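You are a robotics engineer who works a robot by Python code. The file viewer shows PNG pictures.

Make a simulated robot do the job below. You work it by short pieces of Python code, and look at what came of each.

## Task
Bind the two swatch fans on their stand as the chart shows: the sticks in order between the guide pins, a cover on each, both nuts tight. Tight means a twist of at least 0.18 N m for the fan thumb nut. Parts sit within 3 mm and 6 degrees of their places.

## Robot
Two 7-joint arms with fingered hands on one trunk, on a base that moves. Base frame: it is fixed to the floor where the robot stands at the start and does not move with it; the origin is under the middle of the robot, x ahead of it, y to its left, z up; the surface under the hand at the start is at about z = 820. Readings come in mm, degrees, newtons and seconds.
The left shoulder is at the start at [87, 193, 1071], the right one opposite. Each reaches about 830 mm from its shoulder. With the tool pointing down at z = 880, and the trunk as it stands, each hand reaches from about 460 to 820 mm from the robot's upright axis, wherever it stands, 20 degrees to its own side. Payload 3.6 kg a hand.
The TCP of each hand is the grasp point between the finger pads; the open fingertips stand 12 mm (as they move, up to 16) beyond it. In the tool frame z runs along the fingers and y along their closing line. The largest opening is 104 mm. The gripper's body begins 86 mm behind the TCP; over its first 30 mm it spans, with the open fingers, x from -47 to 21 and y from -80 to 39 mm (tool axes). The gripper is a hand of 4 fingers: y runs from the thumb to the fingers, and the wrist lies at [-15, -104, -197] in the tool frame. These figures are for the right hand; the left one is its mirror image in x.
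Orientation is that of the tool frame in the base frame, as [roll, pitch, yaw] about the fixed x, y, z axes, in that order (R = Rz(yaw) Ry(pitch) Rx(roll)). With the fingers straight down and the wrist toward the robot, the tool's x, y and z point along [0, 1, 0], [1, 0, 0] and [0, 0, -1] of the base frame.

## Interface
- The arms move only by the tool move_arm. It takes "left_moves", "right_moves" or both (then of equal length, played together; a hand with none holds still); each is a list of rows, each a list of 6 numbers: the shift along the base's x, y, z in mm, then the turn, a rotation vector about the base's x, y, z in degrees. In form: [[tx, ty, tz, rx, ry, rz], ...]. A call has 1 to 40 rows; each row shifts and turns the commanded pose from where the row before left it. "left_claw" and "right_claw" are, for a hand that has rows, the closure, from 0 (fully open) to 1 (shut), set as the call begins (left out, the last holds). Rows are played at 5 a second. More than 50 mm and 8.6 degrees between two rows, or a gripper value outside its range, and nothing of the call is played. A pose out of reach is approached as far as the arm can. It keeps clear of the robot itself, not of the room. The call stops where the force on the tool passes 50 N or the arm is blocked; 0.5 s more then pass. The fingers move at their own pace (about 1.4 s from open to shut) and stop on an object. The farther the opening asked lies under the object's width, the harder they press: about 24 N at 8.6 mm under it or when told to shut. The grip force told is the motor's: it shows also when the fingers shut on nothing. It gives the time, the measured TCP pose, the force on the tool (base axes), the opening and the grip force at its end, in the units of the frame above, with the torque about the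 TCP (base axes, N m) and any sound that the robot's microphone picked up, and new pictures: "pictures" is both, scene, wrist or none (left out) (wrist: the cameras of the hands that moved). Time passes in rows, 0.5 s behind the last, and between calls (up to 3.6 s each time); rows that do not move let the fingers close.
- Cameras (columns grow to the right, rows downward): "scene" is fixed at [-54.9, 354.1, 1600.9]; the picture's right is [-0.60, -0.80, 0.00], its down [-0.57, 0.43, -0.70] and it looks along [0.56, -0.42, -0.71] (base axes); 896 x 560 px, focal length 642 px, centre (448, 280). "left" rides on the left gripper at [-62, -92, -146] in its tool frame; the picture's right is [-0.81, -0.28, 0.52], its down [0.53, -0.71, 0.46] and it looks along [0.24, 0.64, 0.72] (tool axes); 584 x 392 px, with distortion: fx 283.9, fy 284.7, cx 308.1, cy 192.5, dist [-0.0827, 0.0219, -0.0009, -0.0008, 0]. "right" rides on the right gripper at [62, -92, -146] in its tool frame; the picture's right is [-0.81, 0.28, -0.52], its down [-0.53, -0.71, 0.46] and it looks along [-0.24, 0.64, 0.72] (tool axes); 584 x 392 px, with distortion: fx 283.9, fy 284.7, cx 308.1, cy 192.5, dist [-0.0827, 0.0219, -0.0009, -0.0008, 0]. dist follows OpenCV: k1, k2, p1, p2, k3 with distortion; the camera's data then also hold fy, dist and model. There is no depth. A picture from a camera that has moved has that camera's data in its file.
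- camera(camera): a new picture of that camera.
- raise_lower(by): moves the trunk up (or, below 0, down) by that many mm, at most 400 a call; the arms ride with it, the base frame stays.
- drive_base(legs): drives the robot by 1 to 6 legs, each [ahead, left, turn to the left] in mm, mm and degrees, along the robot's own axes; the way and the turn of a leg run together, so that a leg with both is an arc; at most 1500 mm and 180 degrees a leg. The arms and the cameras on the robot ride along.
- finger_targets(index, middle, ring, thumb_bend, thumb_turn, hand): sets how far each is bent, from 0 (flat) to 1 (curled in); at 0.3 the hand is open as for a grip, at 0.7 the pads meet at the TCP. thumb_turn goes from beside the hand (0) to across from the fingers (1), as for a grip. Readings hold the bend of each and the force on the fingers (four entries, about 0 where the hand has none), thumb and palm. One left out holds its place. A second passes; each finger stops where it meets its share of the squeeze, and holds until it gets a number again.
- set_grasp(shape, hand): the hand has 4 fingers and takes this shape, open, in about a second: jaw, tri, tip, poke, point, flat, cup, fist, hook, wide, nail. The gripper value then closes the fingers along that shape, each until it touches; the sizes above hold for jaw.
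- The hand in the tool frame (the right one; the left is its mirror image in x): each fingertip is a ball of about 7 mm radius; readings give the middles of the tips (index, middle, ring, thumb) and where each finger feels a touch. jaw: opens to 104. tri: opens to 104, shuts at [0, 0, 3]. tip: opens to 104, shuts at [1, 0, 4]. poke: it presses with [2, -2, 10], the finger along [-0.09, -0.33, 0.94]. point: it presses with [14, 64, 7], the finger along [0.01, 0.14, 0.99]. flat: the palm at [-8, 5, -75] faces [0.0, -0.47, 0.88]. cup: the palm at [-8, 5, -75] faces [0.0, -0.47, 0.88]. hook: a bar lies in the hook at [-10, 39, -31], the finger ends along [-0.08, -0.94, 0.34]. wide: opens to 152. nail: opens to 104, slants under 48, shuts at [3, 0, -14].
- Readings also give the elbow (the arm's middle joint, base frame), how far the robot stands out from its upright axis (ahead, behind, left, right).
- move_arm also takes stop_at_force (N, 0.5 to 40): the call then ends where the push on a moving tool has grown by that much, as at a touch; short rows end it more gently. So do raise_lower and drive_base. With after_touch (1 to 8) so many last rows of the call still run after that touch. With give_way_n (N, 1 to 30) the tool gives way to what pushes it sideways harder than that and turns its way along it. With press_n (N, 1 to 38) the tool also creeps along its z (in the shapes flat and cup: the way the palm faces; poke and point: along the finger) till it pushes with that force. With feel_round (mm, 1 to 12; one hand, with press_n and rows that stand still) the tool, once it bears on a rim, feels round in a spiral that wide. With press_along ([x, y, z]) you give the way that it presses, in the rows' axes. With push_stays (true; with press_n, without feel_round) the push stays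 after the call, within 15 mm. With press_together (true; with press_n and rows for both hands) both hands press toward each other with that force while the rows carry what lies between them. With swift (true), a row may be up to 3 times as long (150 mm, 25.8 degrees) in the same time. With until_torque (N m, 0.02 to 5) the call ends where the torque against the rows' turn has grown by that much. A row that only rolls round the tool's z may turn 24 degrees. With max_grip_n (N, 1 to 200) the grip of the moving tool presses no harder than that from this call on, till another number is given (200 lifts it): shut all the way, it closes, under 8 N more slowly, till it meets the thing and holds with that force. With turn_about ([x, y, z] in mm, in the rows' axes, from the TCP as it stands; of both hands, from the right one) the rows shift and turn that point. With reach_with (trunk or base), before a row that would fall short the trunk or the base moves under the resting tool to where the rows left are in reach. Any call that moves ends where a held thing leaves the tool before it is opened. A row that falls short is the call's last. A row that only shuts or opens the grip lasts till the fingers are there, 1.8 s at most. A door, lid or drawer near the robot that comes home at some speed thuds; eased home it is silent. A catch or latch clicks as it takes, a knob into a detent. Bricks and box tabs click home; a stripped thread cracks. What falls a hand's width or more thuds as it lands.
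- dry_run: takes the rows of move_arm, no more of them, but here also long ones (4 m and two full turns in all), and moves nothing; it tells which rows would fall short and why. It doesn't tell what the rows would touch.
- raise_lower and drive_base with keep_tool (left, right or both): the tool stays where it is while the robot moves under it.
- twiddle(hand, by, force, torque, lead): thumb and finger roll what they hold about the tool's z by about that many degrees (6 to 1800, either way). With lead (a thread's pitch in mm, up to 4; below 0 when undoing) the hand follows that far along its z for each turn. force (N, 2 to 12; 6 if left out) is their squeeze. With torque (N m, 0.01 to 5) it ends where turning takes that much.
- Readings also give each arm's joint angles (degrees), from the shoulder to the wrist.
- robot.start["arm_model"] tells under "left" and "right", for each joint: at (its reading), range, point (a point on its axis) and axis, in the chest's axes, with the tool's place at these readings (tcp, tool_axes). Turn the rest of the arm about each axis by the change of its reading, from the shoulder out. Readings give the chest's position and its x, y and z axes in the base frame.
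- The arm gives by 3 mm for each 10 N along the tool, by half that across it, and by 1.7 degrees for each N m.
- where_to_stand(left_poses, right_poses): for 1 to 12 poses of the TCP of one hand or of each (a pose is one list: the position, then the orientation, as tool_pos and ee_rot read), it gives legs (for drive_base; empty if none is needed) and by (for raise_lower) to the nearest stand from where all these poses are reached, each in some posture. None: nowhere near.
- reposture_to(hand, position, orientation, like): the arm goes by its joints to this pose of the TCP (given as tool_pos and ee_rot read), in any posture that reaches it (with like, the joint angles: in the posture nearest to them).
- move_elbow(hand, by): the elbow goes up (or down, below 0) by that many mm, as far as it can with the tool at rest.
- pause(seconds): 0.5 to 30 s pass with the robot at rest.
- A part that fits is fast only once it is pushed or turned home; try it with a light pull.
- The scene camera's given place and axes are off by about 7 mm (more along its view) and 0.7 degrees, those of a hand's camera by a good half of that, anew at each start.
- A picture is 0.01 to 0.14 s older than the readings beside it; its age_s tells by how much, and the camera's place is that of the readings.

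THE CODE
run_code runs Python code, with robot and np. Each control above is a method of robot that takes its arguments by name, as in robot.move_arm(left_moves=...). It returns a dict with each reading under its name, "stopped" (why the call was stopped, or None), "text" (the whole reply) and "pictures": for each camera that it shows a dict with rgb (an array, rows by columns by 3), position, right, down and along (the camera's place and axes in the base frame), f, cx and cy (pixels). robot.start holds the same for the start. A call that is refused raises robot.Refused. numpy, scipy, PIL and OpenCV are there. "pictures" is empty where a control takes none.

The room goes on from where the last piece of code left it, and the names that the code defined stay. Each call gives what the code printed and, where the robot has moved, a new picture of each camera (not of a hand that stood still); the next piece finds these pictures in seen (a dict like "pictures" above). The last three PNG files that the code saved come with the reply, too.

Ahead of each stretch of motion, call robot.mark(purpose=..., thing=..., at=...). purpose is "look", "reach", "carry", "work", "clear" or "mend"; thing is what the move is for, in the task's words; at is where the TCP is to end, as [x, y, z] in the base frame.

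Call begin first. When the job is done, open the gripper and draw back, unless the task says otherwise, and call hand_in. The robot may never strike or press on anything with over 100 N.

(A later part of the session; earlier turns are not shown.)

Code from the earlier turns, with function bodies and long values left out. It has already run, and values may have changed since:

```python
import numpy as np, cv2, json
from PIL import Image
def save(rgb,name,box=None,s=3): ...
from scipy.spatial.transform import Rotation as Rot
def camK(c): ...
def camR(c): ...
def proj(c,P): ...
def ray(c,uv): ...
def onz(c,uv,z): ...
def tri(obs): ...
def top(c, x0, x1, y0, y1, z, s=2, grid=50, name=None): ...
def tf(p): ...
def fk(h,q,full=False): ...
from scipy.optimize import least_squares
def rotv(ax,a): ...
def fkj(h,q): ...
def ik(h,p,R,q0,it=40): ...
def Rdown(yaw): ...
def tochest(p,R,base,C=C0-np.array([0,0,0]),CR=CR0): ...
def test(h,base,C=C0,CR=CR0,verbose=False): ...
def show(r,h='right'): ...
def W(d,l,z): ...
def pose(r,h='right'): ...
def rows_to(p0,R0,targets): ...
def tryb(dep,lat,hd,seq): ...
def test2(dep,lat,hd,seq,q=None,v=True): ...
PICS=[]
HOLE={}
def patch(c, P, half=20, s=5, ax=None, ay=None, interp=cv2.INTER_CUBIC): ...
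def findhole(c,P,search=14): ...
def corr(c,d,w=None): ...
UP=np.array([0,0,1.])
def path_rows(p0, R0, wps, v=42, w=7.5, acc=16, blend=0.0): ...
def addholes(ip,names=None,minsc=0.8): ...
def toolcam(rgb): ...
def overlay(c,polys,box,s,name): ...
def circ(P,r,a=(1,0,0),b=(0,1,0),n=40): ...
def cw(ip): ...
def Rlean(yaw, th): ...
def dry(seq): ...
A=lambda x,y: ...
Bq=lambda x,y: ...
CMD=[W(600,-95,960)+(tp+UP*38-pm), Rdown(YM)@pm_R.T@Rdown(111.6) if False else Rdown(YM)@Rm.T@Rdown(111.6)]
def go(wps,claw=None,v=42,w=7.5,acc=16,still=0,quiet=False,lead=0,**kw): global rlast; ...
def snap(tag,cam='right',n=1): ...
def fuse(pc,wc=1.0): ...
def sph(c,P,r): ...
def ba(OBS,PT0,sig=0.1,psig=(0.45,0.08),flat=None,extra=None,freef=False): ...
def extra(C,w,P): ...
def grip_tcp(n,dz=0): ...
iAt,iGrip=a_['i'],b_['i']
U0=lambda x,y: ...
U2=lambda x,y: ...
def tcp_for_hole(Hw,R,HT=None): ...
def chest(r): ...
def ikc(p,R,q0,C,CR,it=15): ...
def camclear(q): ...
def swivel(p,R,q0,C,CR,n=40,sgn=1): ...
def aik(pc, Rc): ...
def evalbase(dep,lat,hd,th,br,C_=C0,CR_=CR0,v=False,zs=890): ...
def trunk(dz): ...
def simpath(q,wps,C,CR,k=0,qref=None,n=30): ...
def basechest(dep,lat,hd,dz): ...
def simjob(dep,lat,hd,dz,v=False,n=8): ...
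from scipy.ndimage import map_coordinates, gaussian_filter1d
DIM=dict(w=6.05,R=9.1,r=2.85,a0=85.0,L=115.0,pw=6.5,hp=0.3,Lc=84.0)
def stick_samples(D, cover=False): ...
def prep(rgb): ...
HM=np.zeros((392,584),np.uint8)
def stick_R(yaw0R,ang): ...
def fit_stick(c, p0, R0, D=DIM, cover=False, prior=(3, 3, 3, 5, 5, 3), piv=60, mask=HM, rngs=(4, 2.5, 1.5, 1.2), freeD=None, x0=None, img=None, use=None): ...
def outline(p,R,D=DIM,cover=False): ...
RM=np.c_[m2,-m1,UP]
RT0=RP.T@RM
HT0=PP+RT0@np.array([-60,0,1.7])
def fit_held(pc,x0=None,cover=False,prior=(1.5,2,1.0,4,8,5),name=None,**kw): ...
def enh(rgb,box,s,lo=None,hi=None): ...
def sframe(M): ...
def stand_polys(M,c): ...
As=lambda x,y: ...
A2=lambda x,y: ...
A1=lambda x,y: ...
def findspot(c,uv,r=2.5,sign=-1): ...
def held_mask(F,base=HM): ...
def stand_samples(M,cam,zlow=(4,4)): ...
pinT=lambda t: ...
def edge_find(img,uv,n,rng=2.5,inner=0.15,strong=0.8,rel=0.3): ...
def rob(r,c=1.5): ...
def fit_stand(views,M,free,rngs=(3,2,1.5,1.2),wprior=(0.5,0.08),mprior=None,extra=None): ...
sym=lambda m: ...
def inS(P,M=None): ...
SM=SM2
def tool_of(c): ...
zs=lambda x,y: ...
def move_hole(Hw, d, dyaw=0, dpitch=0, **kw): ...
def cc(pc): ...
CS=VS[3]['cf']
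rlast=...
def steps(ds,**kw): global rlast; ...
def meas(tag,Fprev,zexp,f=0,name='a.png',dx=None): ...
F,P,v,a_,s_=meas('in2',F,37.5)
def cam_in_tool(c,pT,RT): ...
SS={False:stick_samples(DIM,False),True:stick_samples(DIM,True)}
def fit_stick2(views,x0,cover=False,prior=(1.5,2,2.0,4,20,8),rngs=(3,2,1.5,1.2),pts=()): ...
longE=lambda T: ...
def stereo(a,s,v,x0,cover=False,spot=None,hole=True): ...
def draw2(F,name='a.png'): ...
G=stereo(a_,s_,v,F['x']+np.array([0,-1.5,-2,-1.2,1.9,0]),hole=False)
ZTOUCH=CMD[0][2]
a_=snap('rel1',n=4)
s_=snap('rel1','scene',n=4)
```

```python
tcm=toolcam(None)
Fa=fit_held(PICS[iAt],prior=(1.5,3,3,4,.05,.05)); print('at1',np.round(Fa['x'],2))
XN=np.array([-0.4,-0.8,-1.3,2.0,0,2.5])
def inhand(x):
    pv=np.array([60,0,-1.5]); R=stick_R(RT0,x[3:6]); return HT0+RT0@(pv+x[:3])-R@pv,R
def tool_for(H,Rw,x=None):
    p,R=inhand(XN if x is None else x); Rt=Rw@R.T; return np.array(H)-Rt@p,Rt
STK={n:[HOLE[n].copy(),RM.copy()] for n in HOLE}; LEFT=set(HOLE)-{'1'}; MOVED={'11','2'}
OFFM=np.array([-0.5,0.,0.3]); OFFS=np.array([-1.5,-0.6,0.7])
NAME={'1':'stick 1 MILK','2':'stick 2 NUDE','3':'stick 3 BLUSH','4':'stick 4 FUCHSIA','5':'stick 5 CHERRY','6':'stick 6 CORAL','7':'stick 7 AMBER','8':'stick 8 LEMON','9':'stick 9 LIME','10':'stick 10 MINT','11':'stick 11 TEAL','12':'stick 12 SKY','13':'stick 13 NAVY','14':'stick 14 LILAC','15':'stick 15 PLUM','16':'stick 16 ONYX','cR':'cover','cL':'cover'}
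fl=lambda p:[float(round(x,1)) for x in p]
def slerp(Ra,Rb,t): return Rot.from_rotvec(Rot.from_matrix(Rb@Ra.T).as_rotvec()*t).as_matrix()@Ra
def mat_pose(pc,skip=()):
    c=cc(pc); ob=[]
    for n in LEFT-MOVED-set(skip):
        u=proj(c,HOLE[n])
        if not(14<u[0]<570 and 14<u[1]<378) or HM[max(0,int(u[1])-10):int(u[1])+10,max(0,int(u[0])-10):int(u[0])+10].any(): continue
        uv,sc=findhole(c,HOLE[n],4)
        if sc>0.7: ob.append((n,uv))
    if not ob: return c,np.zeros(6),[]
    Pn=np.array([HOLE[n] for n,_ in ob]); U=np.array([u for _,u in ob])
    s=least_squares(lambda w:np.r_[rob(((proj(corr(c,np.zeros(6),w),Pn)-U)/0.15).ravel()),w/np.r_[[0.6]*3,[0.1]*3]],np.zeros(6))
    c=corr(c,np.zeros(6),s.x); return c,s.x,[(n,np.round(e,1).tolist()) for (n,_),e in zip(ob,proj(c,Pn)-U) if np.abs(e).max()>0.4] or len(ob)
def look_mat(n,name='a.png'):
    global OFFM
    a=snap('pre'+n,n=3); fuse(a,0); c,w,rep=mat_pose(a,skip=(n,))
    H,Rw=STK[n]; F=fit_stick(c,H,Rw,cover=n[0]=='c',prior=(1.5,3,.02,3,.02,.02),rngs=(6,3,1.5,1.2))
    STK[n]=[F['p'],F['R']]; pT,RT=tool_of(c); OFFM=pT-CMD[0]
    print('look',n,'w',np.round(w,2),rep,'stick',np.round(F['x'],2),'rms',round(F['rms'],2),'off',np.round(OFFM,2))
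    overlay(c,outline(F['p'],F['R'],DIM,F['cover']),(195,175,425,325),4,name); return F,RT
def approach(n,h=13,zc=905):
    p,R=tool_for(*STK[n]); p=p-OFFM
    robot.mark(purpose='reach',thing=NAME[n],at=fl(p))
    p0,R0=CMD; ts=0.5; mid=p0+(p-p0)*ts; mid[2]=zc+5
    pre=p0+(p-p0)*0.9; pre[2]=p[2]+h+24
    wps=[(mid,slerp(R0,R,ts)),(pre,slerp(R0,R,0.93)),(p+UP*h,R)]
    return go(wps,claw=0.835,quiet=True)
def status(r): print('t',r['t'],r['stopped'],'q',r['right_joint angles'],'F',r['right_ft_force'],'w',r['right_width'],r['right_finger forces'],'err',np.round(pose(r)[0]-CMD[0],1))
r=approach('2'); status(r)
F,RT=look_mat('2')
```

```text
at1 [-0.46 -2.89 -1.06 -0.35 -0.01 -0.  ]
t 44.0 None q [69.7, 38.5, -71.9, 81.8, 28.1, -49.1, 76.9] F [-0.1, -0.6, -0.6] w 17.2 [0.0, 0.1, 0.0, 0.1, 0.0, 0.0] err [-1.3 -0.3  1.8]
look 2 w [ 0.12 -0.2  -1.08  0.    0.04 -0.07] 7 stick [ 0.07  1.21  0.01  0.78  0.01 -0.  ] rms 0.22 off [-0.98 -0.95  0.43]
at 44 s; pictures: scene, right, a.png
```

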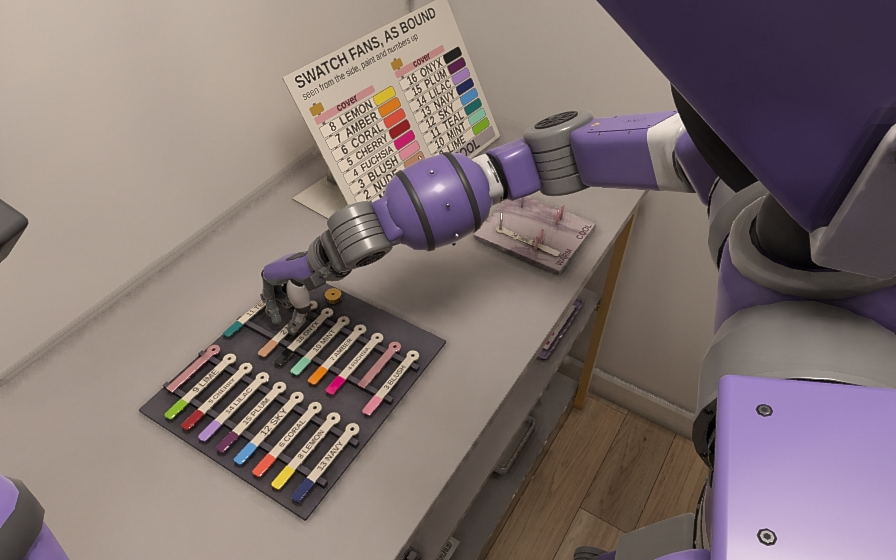

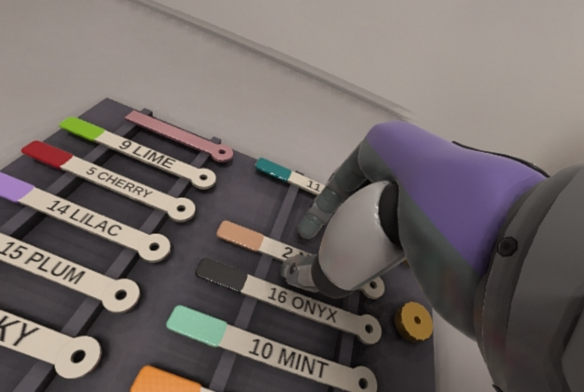

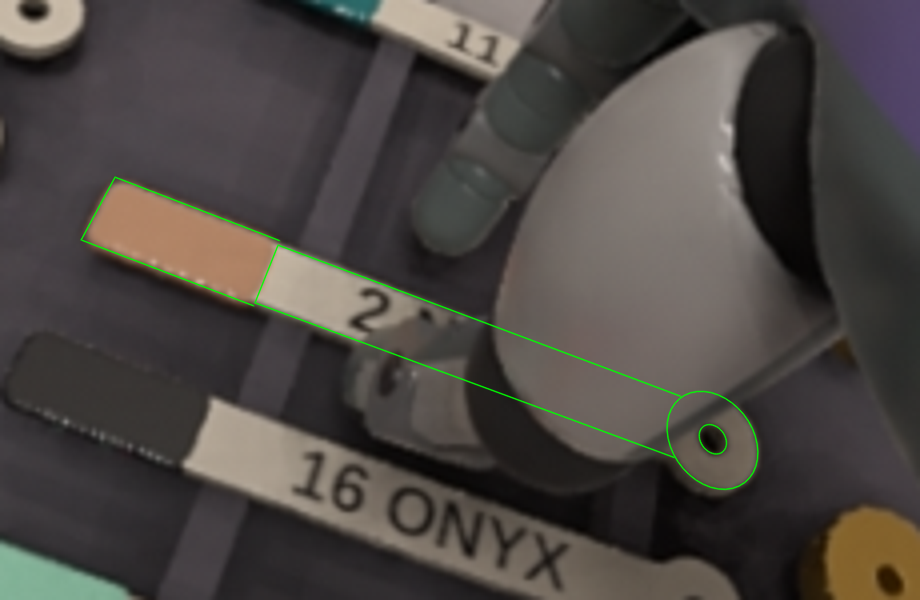

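```python
XN=np.array([-0.4,-1.5,-1.1,2.0,0,2.5]); GF=14
def grasp(n,RT):
    global rlast
    p,R=tool_for(*STK[n]); Rc=R@RT.T@CMD[1]; Rc=slerp(R,Rc,0.7)
    go([(p-OFFM+UP*6,Rc),(p-OFFM,Rc)],v=8,acc=5,quiet=True)
    a=snap('at'+n,n=2)
    r=robot.move_arm(right_moves=[[0]*6],right_claw=1.0,max_grip_n=GF); rlast=r; status(r)
    b=snap('grip'+n,n=2); LEFT.discard(n)
    cov=n[0]=='c'; Fa=fit_held(a,XN,cover=cov,prior=(1.5,3,1,4,.3,2.5)); Fb=fit_held(b,XN,cover=cov,prior=(1.5,3,1,4,1,4))
    print('at',np.round(Fa['x'],1),'grip',np.round(Fb['x'],1)); return a,b,Fb
a_,b_,F=grasp('2',RT)
robot.mark(purpose='carry',thing=NAME['2'],at=fl(W(409,-445,846)))
r=go([(CMD[0]+UP*25,CMD[1])],v=15,acc=8,quiet=True); status(r)
c_=snap('lift2',n=3); F=fit_held(c_,F['x']); print(np.round(F['x'],1))
Image.fromarray(np.vstack([np.array(Image.fromarray(x['c']['rgb']).crop((205,190,415,315)).resize((840,500),Image.LANCZOS)) for x in (a_,b_,c_)])).save('a.png')
```

```text
t 45.8 None q [68.6, 37.7, -72.0, 79.7, 27.9, -46.6, 76.1] F [-0.6, -0.1, 0.5] w 7.4 [10.7, 0.0, 0.0, 0.0, 10.7, 0.0] err [-0.1  0.2  0.6]
at [-0.4 -1.1 -0.8  2.1  0.1  2.6] grip [-0.2 -0.5 -0.3  2.9 -0.6  0.9]
t 47.1 None q [70.3, 39.1, -71.0, 83.0, 29.9, -49.9, 75.0] F [-0.3, -0.3, 0.1] w 7.3 [13.0, 0.0, 0.1, 0.1, 13.1, 0.0] err [0.5 0.2 1.6]
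[ -0.2  -2.3  -0.5   4.   -0.7 -10. ]
at 47 s; pictures: scene, right, a.png
```

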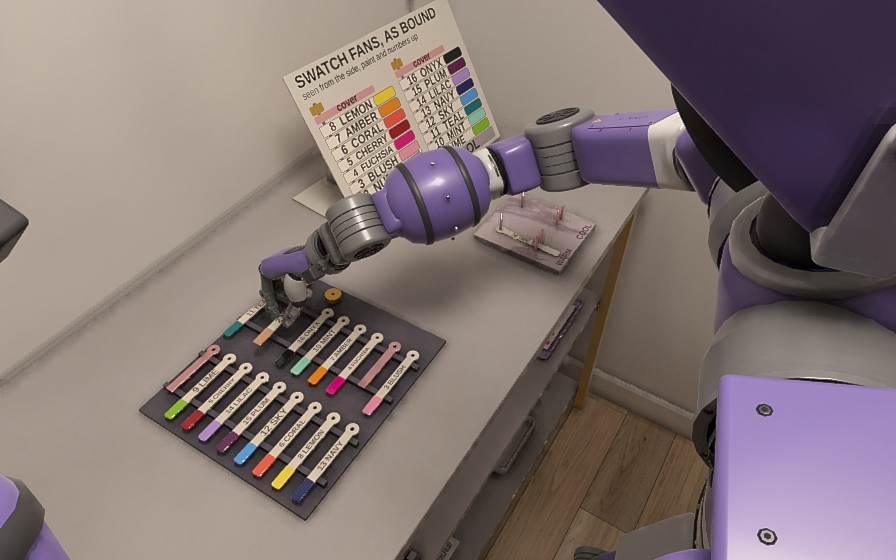

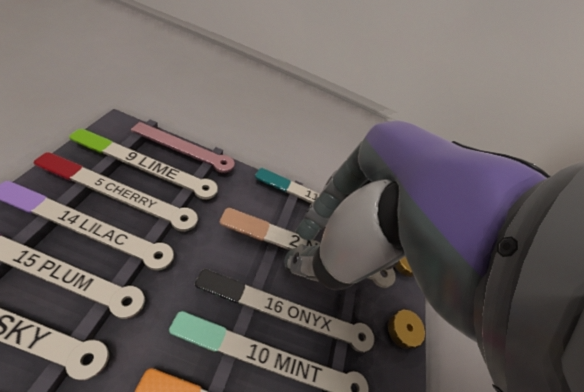

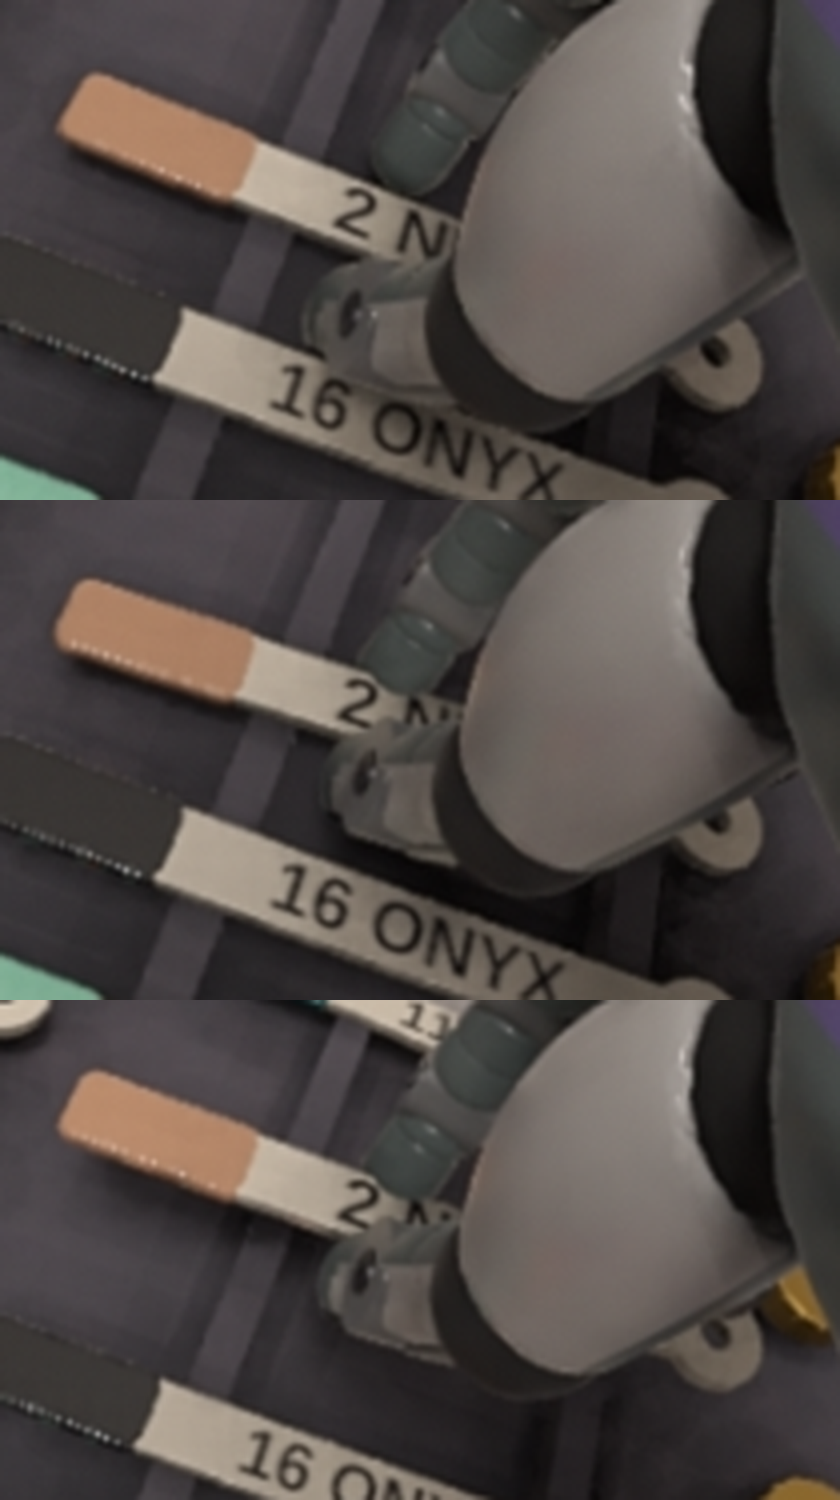

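```python
def stand_target(f,z,pitch=1.0):
    O,s1,s2=sframe(SM); Rw=np.c_[-s1,-s2,UP]; Rw=rotv(s2,np.radians(pitch))@Rw
    return O-f*SM['sp']*s2+UP*z,Rw
def carry(n,f,xin,z=52,zc=912,lift=0):
    H,Rw=stand_target(f,z); p,R=tool_for(H,Rw,xin); p=p-OFFS; p0,R0=CMD
    O,s1,s2=sframe(SM); pre=p+s2*22+UP*14; st=p0+UP*lift
    mid=(st+pre)/2; mid[2]=zc
    wps=([(st,R0)] if lift else [])+[(mid,slerp(R0,R,.55)),(pre,R),(p,R)]
    return go(wps,quiet=True,still=2,acc=13)
def meas(tag,x0,zexp,f=0,cover=False,name='a.png',hole=True,spot=True,verbose=False):
    global OFFS
    a=snap(tag,n=4); fuse(a,0); s=snap(tag,'scene',n=5)
    F=fit_held(a,x0,cover=cover,prior=(1.5,3,1.0,4,20,4),rngs=(5,2.5,1.5,1.2),use=None if hole else ['hole']); m=held_mask(F); uh=proj(tcm,F['p'])
    cv2.fillPoly(m,[np.array([(338,305),(368,283),(378,290),(346,313)],np.int32)],0); cv2.circle(m,(int(uh[0]-1),int(uh[1]+1)),15,1,-1)
    c=cc(a); zs=NST[f]*TK; O,s1,s2=sframe(SM); Of=O-f*SM['sp']*s2
    for g in (0,1):
        if NST[g]:
            Og=O-g*SM['sp']*s2
            for z in (0,NST[g]*TK):
                for q in (np.array([Og+a_*s1+b_*s2+UP*z for a_,b_ in ((0,7.5),(-117,7.5),(-117,-7.5),(0,-7.5))]),):
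                    mm=np.zeros_like(m); cv2.fillPoly(mm,[np.round(proj(c,q)).astype(np.int32)],1)
                    for pb in (Og-SM['ag']*s1-SM['sg']*s2,Og):
                        cv2.line(mm,tuple(np.round(proj(c,pb+UP*(0 if pb is not Og else NST[g]*TK+3))).astype(int)),tuple(np.round(proj(c,pb+UP*(33 if pb is not Og else 44))).astype(int)),0,13)
                    m|=mm
    v=dict(c=c,mask=m,zlow=(4,4),use=lambda t:t in ('far','post%d'%f,'tip%d'%f) or (t=='shank%d'%f and zs<6) or pinT(t))
    _,rep,_=fit_stand([v],SM,[],rngs=(3,2,1.5,1.2))
    pT,RT=tool_of(v['cf']); OFFS=pT-CMD[0]
    uvS=None
    if spot:
        zz=np.linspace(zexp-5,zexp+5,41); g=cv2.GaussianBlur(s['c']['rgb'].astype(np.float32).mean(2),(0,0),0.8); g=g-cv2.GaussianBlur(g,(0,0),2.0)
        cand=proj(CS,np.array([onz(v['cf'],uh,O[2]+z) for z in zz])); val=map_coordinates(g,[cand[:,1],cand[:,0]],order=1)
        uvS=findspot(s['c'],cand[np.argmin(val+0.3*np.abs(zz-zexp))],1.6); P,e=tri([(CS,uvS),(v['cf'],uh)])
    G=stereo(a,s,v,F['x'],cover,spot=uvS,hole=hole); G['uh']=uh; G['v']=v; G['a']=a; G['s']=s; G['f']=f
    G['d']=inS(G['Hw'])+[0,f*SM['sp'],0]; G['pin']=inS(G['Hw']+76.6*G['Rw'][:,0])+[0,f*SM['sp'],0]
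    print(tag,'hole',G['d'],'tri',(inS(P)+[0,f*SM['sp'],0],np.round(e[0],2)) if spot else '','pins',G['pin'][1],'yaw,endup,roll',np.round(G['ang'],1),'x',np.round(G['x'],1),'uh',np.round(uh,2),'w',np.round(v['w'],2))
    if spot: G['tri']=inS(P)+[0,f*SM['sp'],0]
    if verbose: print(rep,G['res'])
    u0=np.round(proj(CS,Of+UP*35)).astype(int); ax=[(np.array([Of+UP*z for z in (zs,zs+10)]),(255,255,0)),(np.array([Of+UP*z for z in (62,72)]),(255,255,0))]
    ce=dict(v['cf']); ce['rgb']=np.clip((a['c']['rgb']-30.)*1.8,0,255).astype(np.uint8); cs=dict(CS); cs['rgb']=np.clip((s['c']['rgb']-30.)*1.6,0,255).astype(np.uint8)
    ol=outline(G['Hw'],G['Rw'],DIM,cover)
    Image.fromarray(np.hstack([overlay(ce,ax+[(G['Hw'],(255,0,0))]+ol[1:2],(345,255,405,315),8,None),overlay(cs,ax+[(G['Hw'],(255,0,0))]+ol[-1:],(u0[0]-15,u0[1]-22,u0[0]+70,u0[1]+38),8,None)])).save(name)
    return G
NST=[1,0]; TK=2.7
xin=np.array([-0.3,-2.0,-1.1,3.5,-0.7,0])
r=carry('2',0,xin); status(r)
G=meas('hov2',xin,52,verbose=True); draw2(G,'b.png')
```

```text
t 51.0 None q [57.9, 80.2, -68.7, 64.1, 133.6, -79.9, -98.9] F [-0.3, -0.4, 0.3] w 8.3 [13.3, 0.1, 0.1, 0.0, 13.3, 0.0] err [-2.2 -0.6  0.4]
hov2 hole [-2.19 -6.66 51.68] tri (array([-3.88, -2.32, 55.31]), array([-0.03, -0.03])) pins 1.74 yaw,endup,roll [-6.3  1.4  5. ] x [ 0.6 -2.8 -0.9 -2.6 -1.   5.4] uh [381.45 273.08] w [-0.62 -0.13  0.5   0.03  0.   -0.07]
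[{'cap01': (10, -0.16), 'cap10': (1, -0.09), 'far': (29, 0.04), 'pin00': (12, -0.14), 'pin01': (20, -0.11), 'pin10': (16, -0.41), 'shank0': (9, -0.04)}] [{'end': (11, -0.26), 'hole': (20, 0.31), 'paint+1': (24, 0.45), 'paint-1': (24, 0.17), 'ring': (25, -0.02), 'side+1': (18, 0.32), 'side-1': (14, -0.19), 'start': (11, -0.09)}, {'end': (11, -0.26), 'paint+1': (24, 0.17), 'paint-1': (24, 0.1), 'side+1': (12, 0.08), 'side-1': (12, -0.17)}]
at 51 s; pictures: scene, right, a.png, b.png
```

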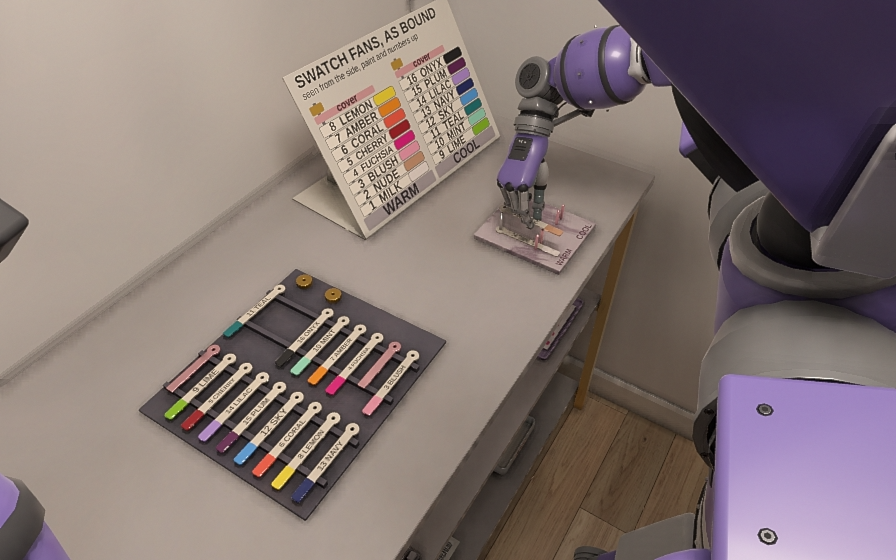

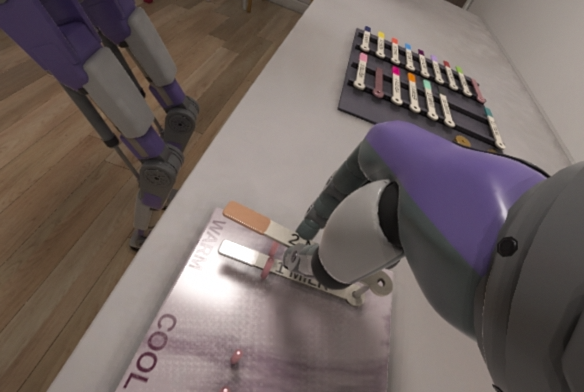

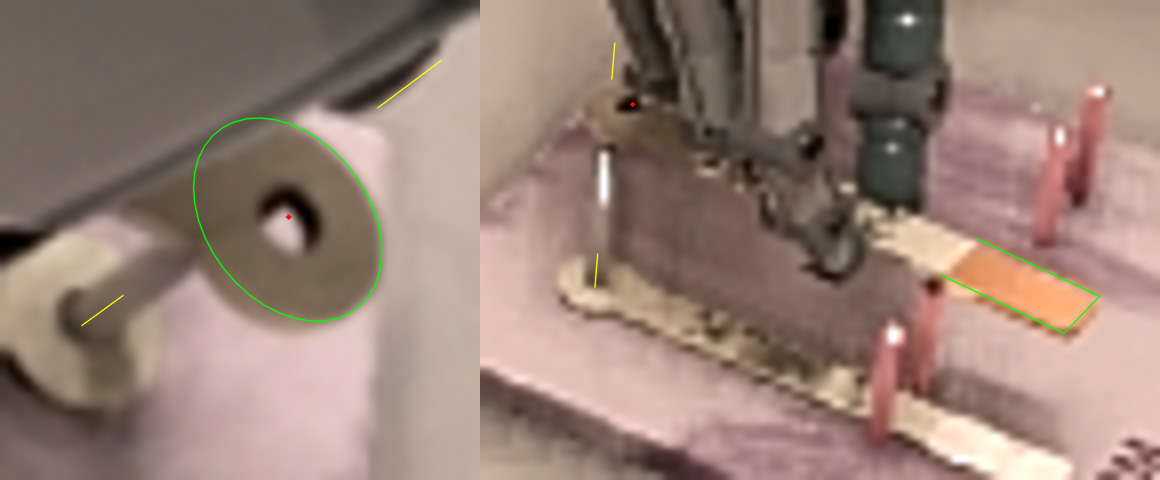

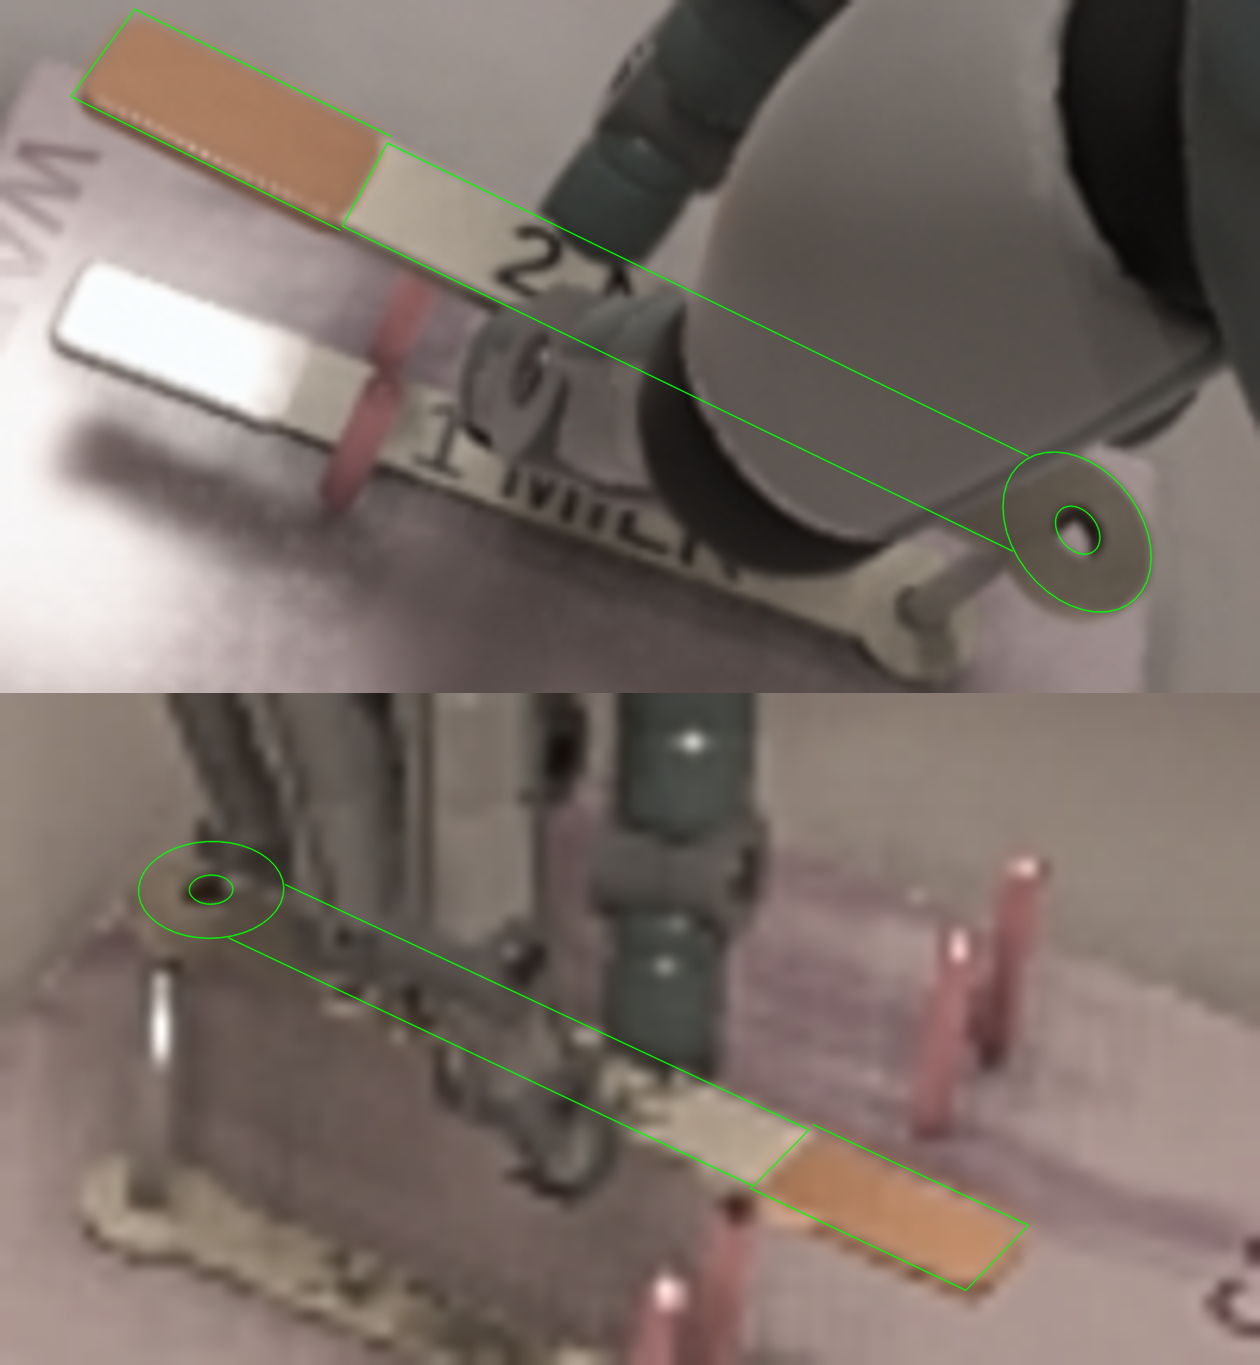

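```python
def coarse(rgb,x0,cover,hole=True):
    img=cv2.GaussianBlur(rgb.astype(np.float32),(0,0),0.9); gx=cv2.Sobel(img,-1,1,0,ksize=3)/8; gy=cv2.Sobel(img,-1,0,1,ksize=3)/8
    P,N,T=SS[cover]; keep=((P[:,0]<10)|(P[:,0]>66))&((T!='hole')|hole)&~(longE(T)&(P[:,1]>0)); P,N,T=P[keep],N[keep],T[keep]; ring=P[:,0]<10
    def score(x,sel):
        p,R=inhand(x); Wp=p+P[sel]@R.T; uv=proj(tcm,Wp); tg=proj(tcm,Wp+0.2*np.cross([0,0,1],N[sel])@R.T)-uv; n=np.c_[tg[:,1],-tg[:,0]]; n/=np.linalg.norm(n,axis=1)[:,None]
        ui=np.round(uv).astype(int); ok=HM[ui[:,1],ui[:,0]]==0; m=uv.astype(np.float32)[None]
        d=cv2.remap(gx,m[...,0],m[...,1],cv2.INTER_LINEAR)[0]*n[:,:1]+cv2.remap(gy,m[...,0],m[...,1],cv2.INTER_LINEAR)[0]*n[:,1:]
        lum=d.mean(1); g=np.sqrt(lum**2+6*((d-lum[:,None])**2).mean(1)); return np.sqrt(g[ok]).sum()/(ok.sum()+6)
    best=None
    for dy in np.arange(-9,9.1,0.75):
        for dp in np.arange(-6,6.1,1.5):
            for ty in (-2,-1,0,1,2):
                x=np.array(x0)+[0,ty,0,dy,dp,0]; sc=score(x,ring)+score(x,~ring)-0.002*dp**2-0.0005*dy**2
                if best is None or sc>best[0]: best=(sc,x)
    return best[1]
_meas=meas
def meas(tag,x0,zexp,f=0,cover=False,search=True,hole=True,**kw):
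    if search:
        rgb=robot.camera(camera='right')['pictures']['right']['rgb']; x0=coarse(rgb,x0,cover,hole)
    return _meas(tag,x0,zexp,f,cover,hole=hole,**kw)
print(coarse(G['a']['c']['rgb'],xin,False))
G=meas('hov2',xin,52,verbose=True)
```

```text
[-0.3  -3.   -1.1  -1.75 -2.2   0.  ]
hov2 hole [-2.17 -6.61 51.67] tri (array([-1.86, -6.55, 51.5 ]), array([0.03, 0.02])) pins 1.71 yaw,endup,roll [-6.2  1.4  5.2] x [ 0.7 -2.8 -0.8 -2.6 -1.   5.6] uh [380.79 281.75] w [-0.42 -0.04  0.46  0.02  0.02 -0.  ]
[{'cap01': (9, -0.03), 'far': (26, -0.08), 'pin00': (12, 0.06), 'pin01': (20, -0.06), 'pin10': (16, -0.22), 'shank0': (10, -0.21)}] [{'end': (11, -0.27), 'hole': (20, 0.29), 'paint+1': (24, 0.41), 'paint-1': (24, 0.12), 'ring': (25, -0.01), 'side+1': (18, 0.29), 'side-1': (14, -0.14), 'start': (11, -0.11)}, {'end': (11, -0.26), 'paint+1': (24, 0.2), 'paint-1': (24, 0.09), 'side+1': (12, 0.09), 'side-1': (12, -0.17)}]
at 51 s; pictures: a.png
```

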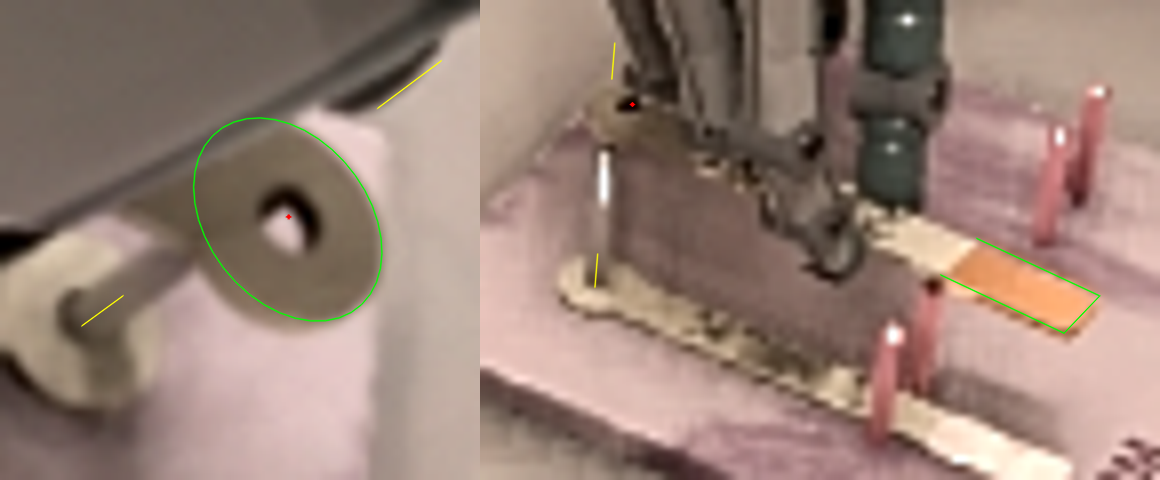

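```python
def correct(G,z,gain=1.0,rot=True,still=2,d=None,kroll=0.5,pitch=1.5):
    O,s1,s2=sframe(SM); d=G.get('tri',G['d'])*0.6+G['d']*0.4 if d is None else np.array(d)
    Hc=G['Hw']-OFFS; Rz=np.eye(3)
    if rot:
        yaw,up,roll=G['ang']; Rz=rotv(UP,np.radians(-yaw))@rotv(s2,np.radians(np.clip(pitch-up,-4,4)*0.7))@rotv(s1,np.radians(np.clip(roll,-8,8)*kroll))
    p=Hc+Rz@(CMD[0]-Hc)-gain*(d[0]*s1+d[1]*s2)+(z-d[2])*UP
    r=go([(p,Rz@CMD[1])],v=7,w=3,acc=4,still=still,quiet=True); status(r)
correct(G,49.5)
G=meas('hov2b',G['x'],49.5)
```

```text
t 52.3 None q [62.7, 75.9, -72.9, 57.5, 132.8, -86.2, -105.4] F [0.3, 0.7, 0.1] w 7.8 [12.7, 0.0, 0.1, 0.1, 12.8, 0.1] err [-0.8  0.7  0.5]
hov2b hole [ 1.04  2.33 49.  ] tri (array([ 1.31,  2.48, 48.67]), array([-0.02, -0.02])) pins 0.27 yaw,endup,roll [1.5 1.6 2.6] x [ 0.3 -2.9 -1.3 -1.4 -0.8  5.2] uh [381.33 280.39] w [-0.16  0.14 -0.42 -0.09  0.03  0.02]
at 52 s; pictures: scene, right, a.png
```

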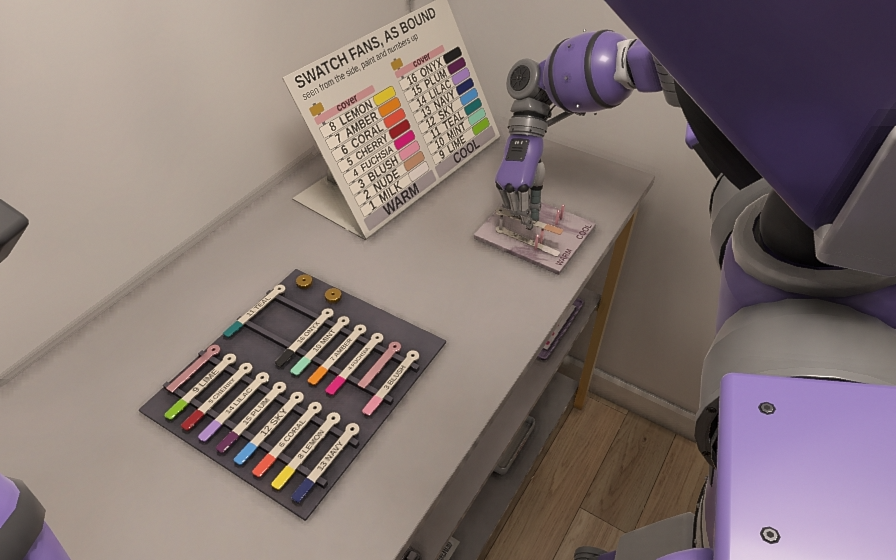

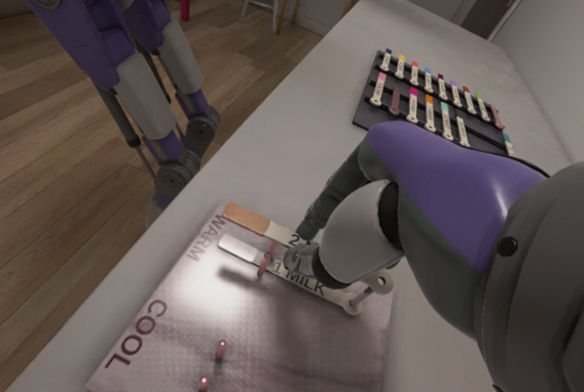

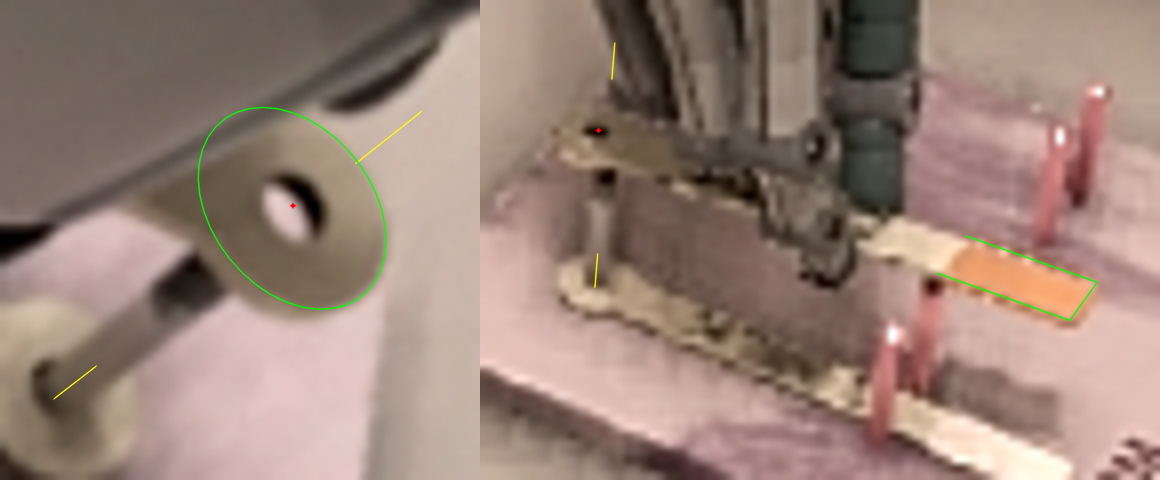

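```python
correct(G,48.0,rot=False,still=2)
G=meas('hov2c',G['x'],48.0)
```

```text
t 53.4 None q [62.5, 76.0, -72.8, 57.2, 132.8, -86.4, -105.8] F [0.0, 0.1, -0.1] w 7.7 [12.8, 0.0, 0.0, 0.0, 12.8, 0.0] err [-2.  -0.1  1.3]
hov2c hole [-0.27  0.22 49.28] tri (array([-0.18,  0.24, 49.01]), array([-0.11, -0.09])) pins -2.18 yaw,endup,roll [1.8 1.3 3.1] x [ 0.3 -2.9 -1.3 -1.3 -0.6  5.9] uh [381.59 280.01] w [ 0.62  0.49  0.43 -0.02  0.03  0.11]
at 53 s; pictures: scene, a.png
```

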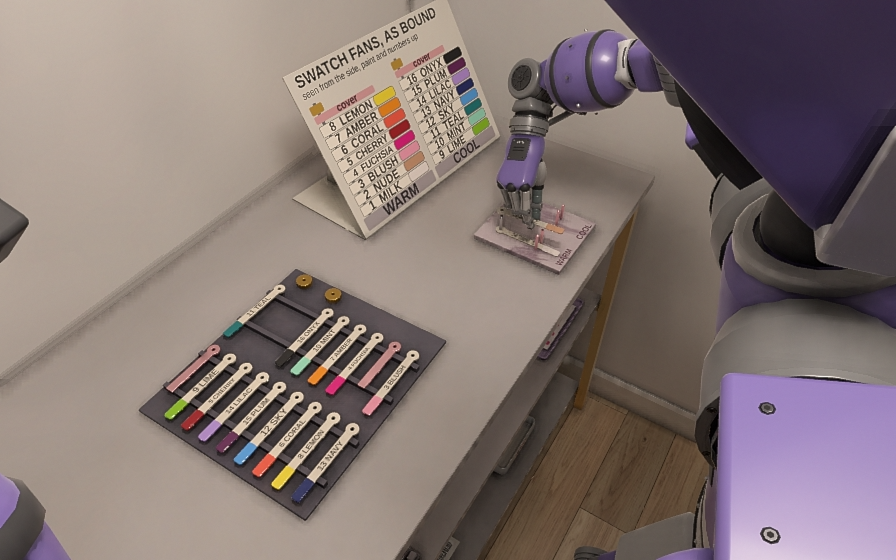

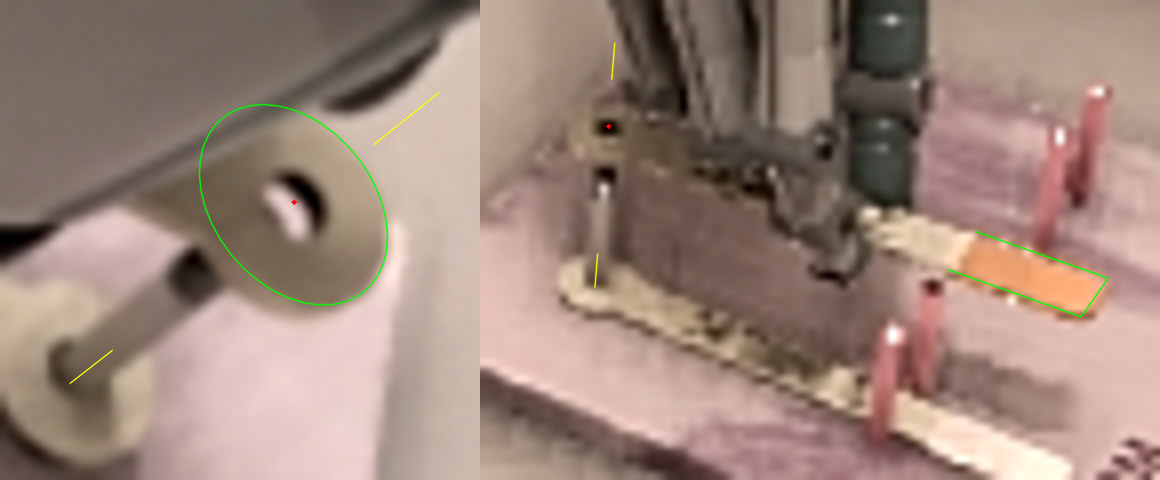

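```python
steps([[0.2,-0.23,-1],[0,0,-2],[0,0,-2],[0,0,-2],[0,0,0]])
uh0=G['uh']; G=meas('in2',G['x'],42,hole=False,spot=False); print('shift',G['uh']-uh0)
```

```text
t 54.7 None F [-0.2, 0.1, -1.0] err [-0.8  0.4  1.2] w 7.4 [12.6, 0.1, 0.0, 0.0, 12.6, 0.1]
in2 hole [ 0.5   2.36 47.84] tri  pins -3.59 yaw,endup,roll [ 4.5 -4.5  1.7] x [-0.  -2.6 -1.3  1.7  5.1  4.5] uh [386.2  273.03] w [ 0.28  0.24 -0.43 -0.06  0.01  0.09]
shift [ 4.60977247 -6.97999303]
at 55 s; pictures: scene, right, a.png
```

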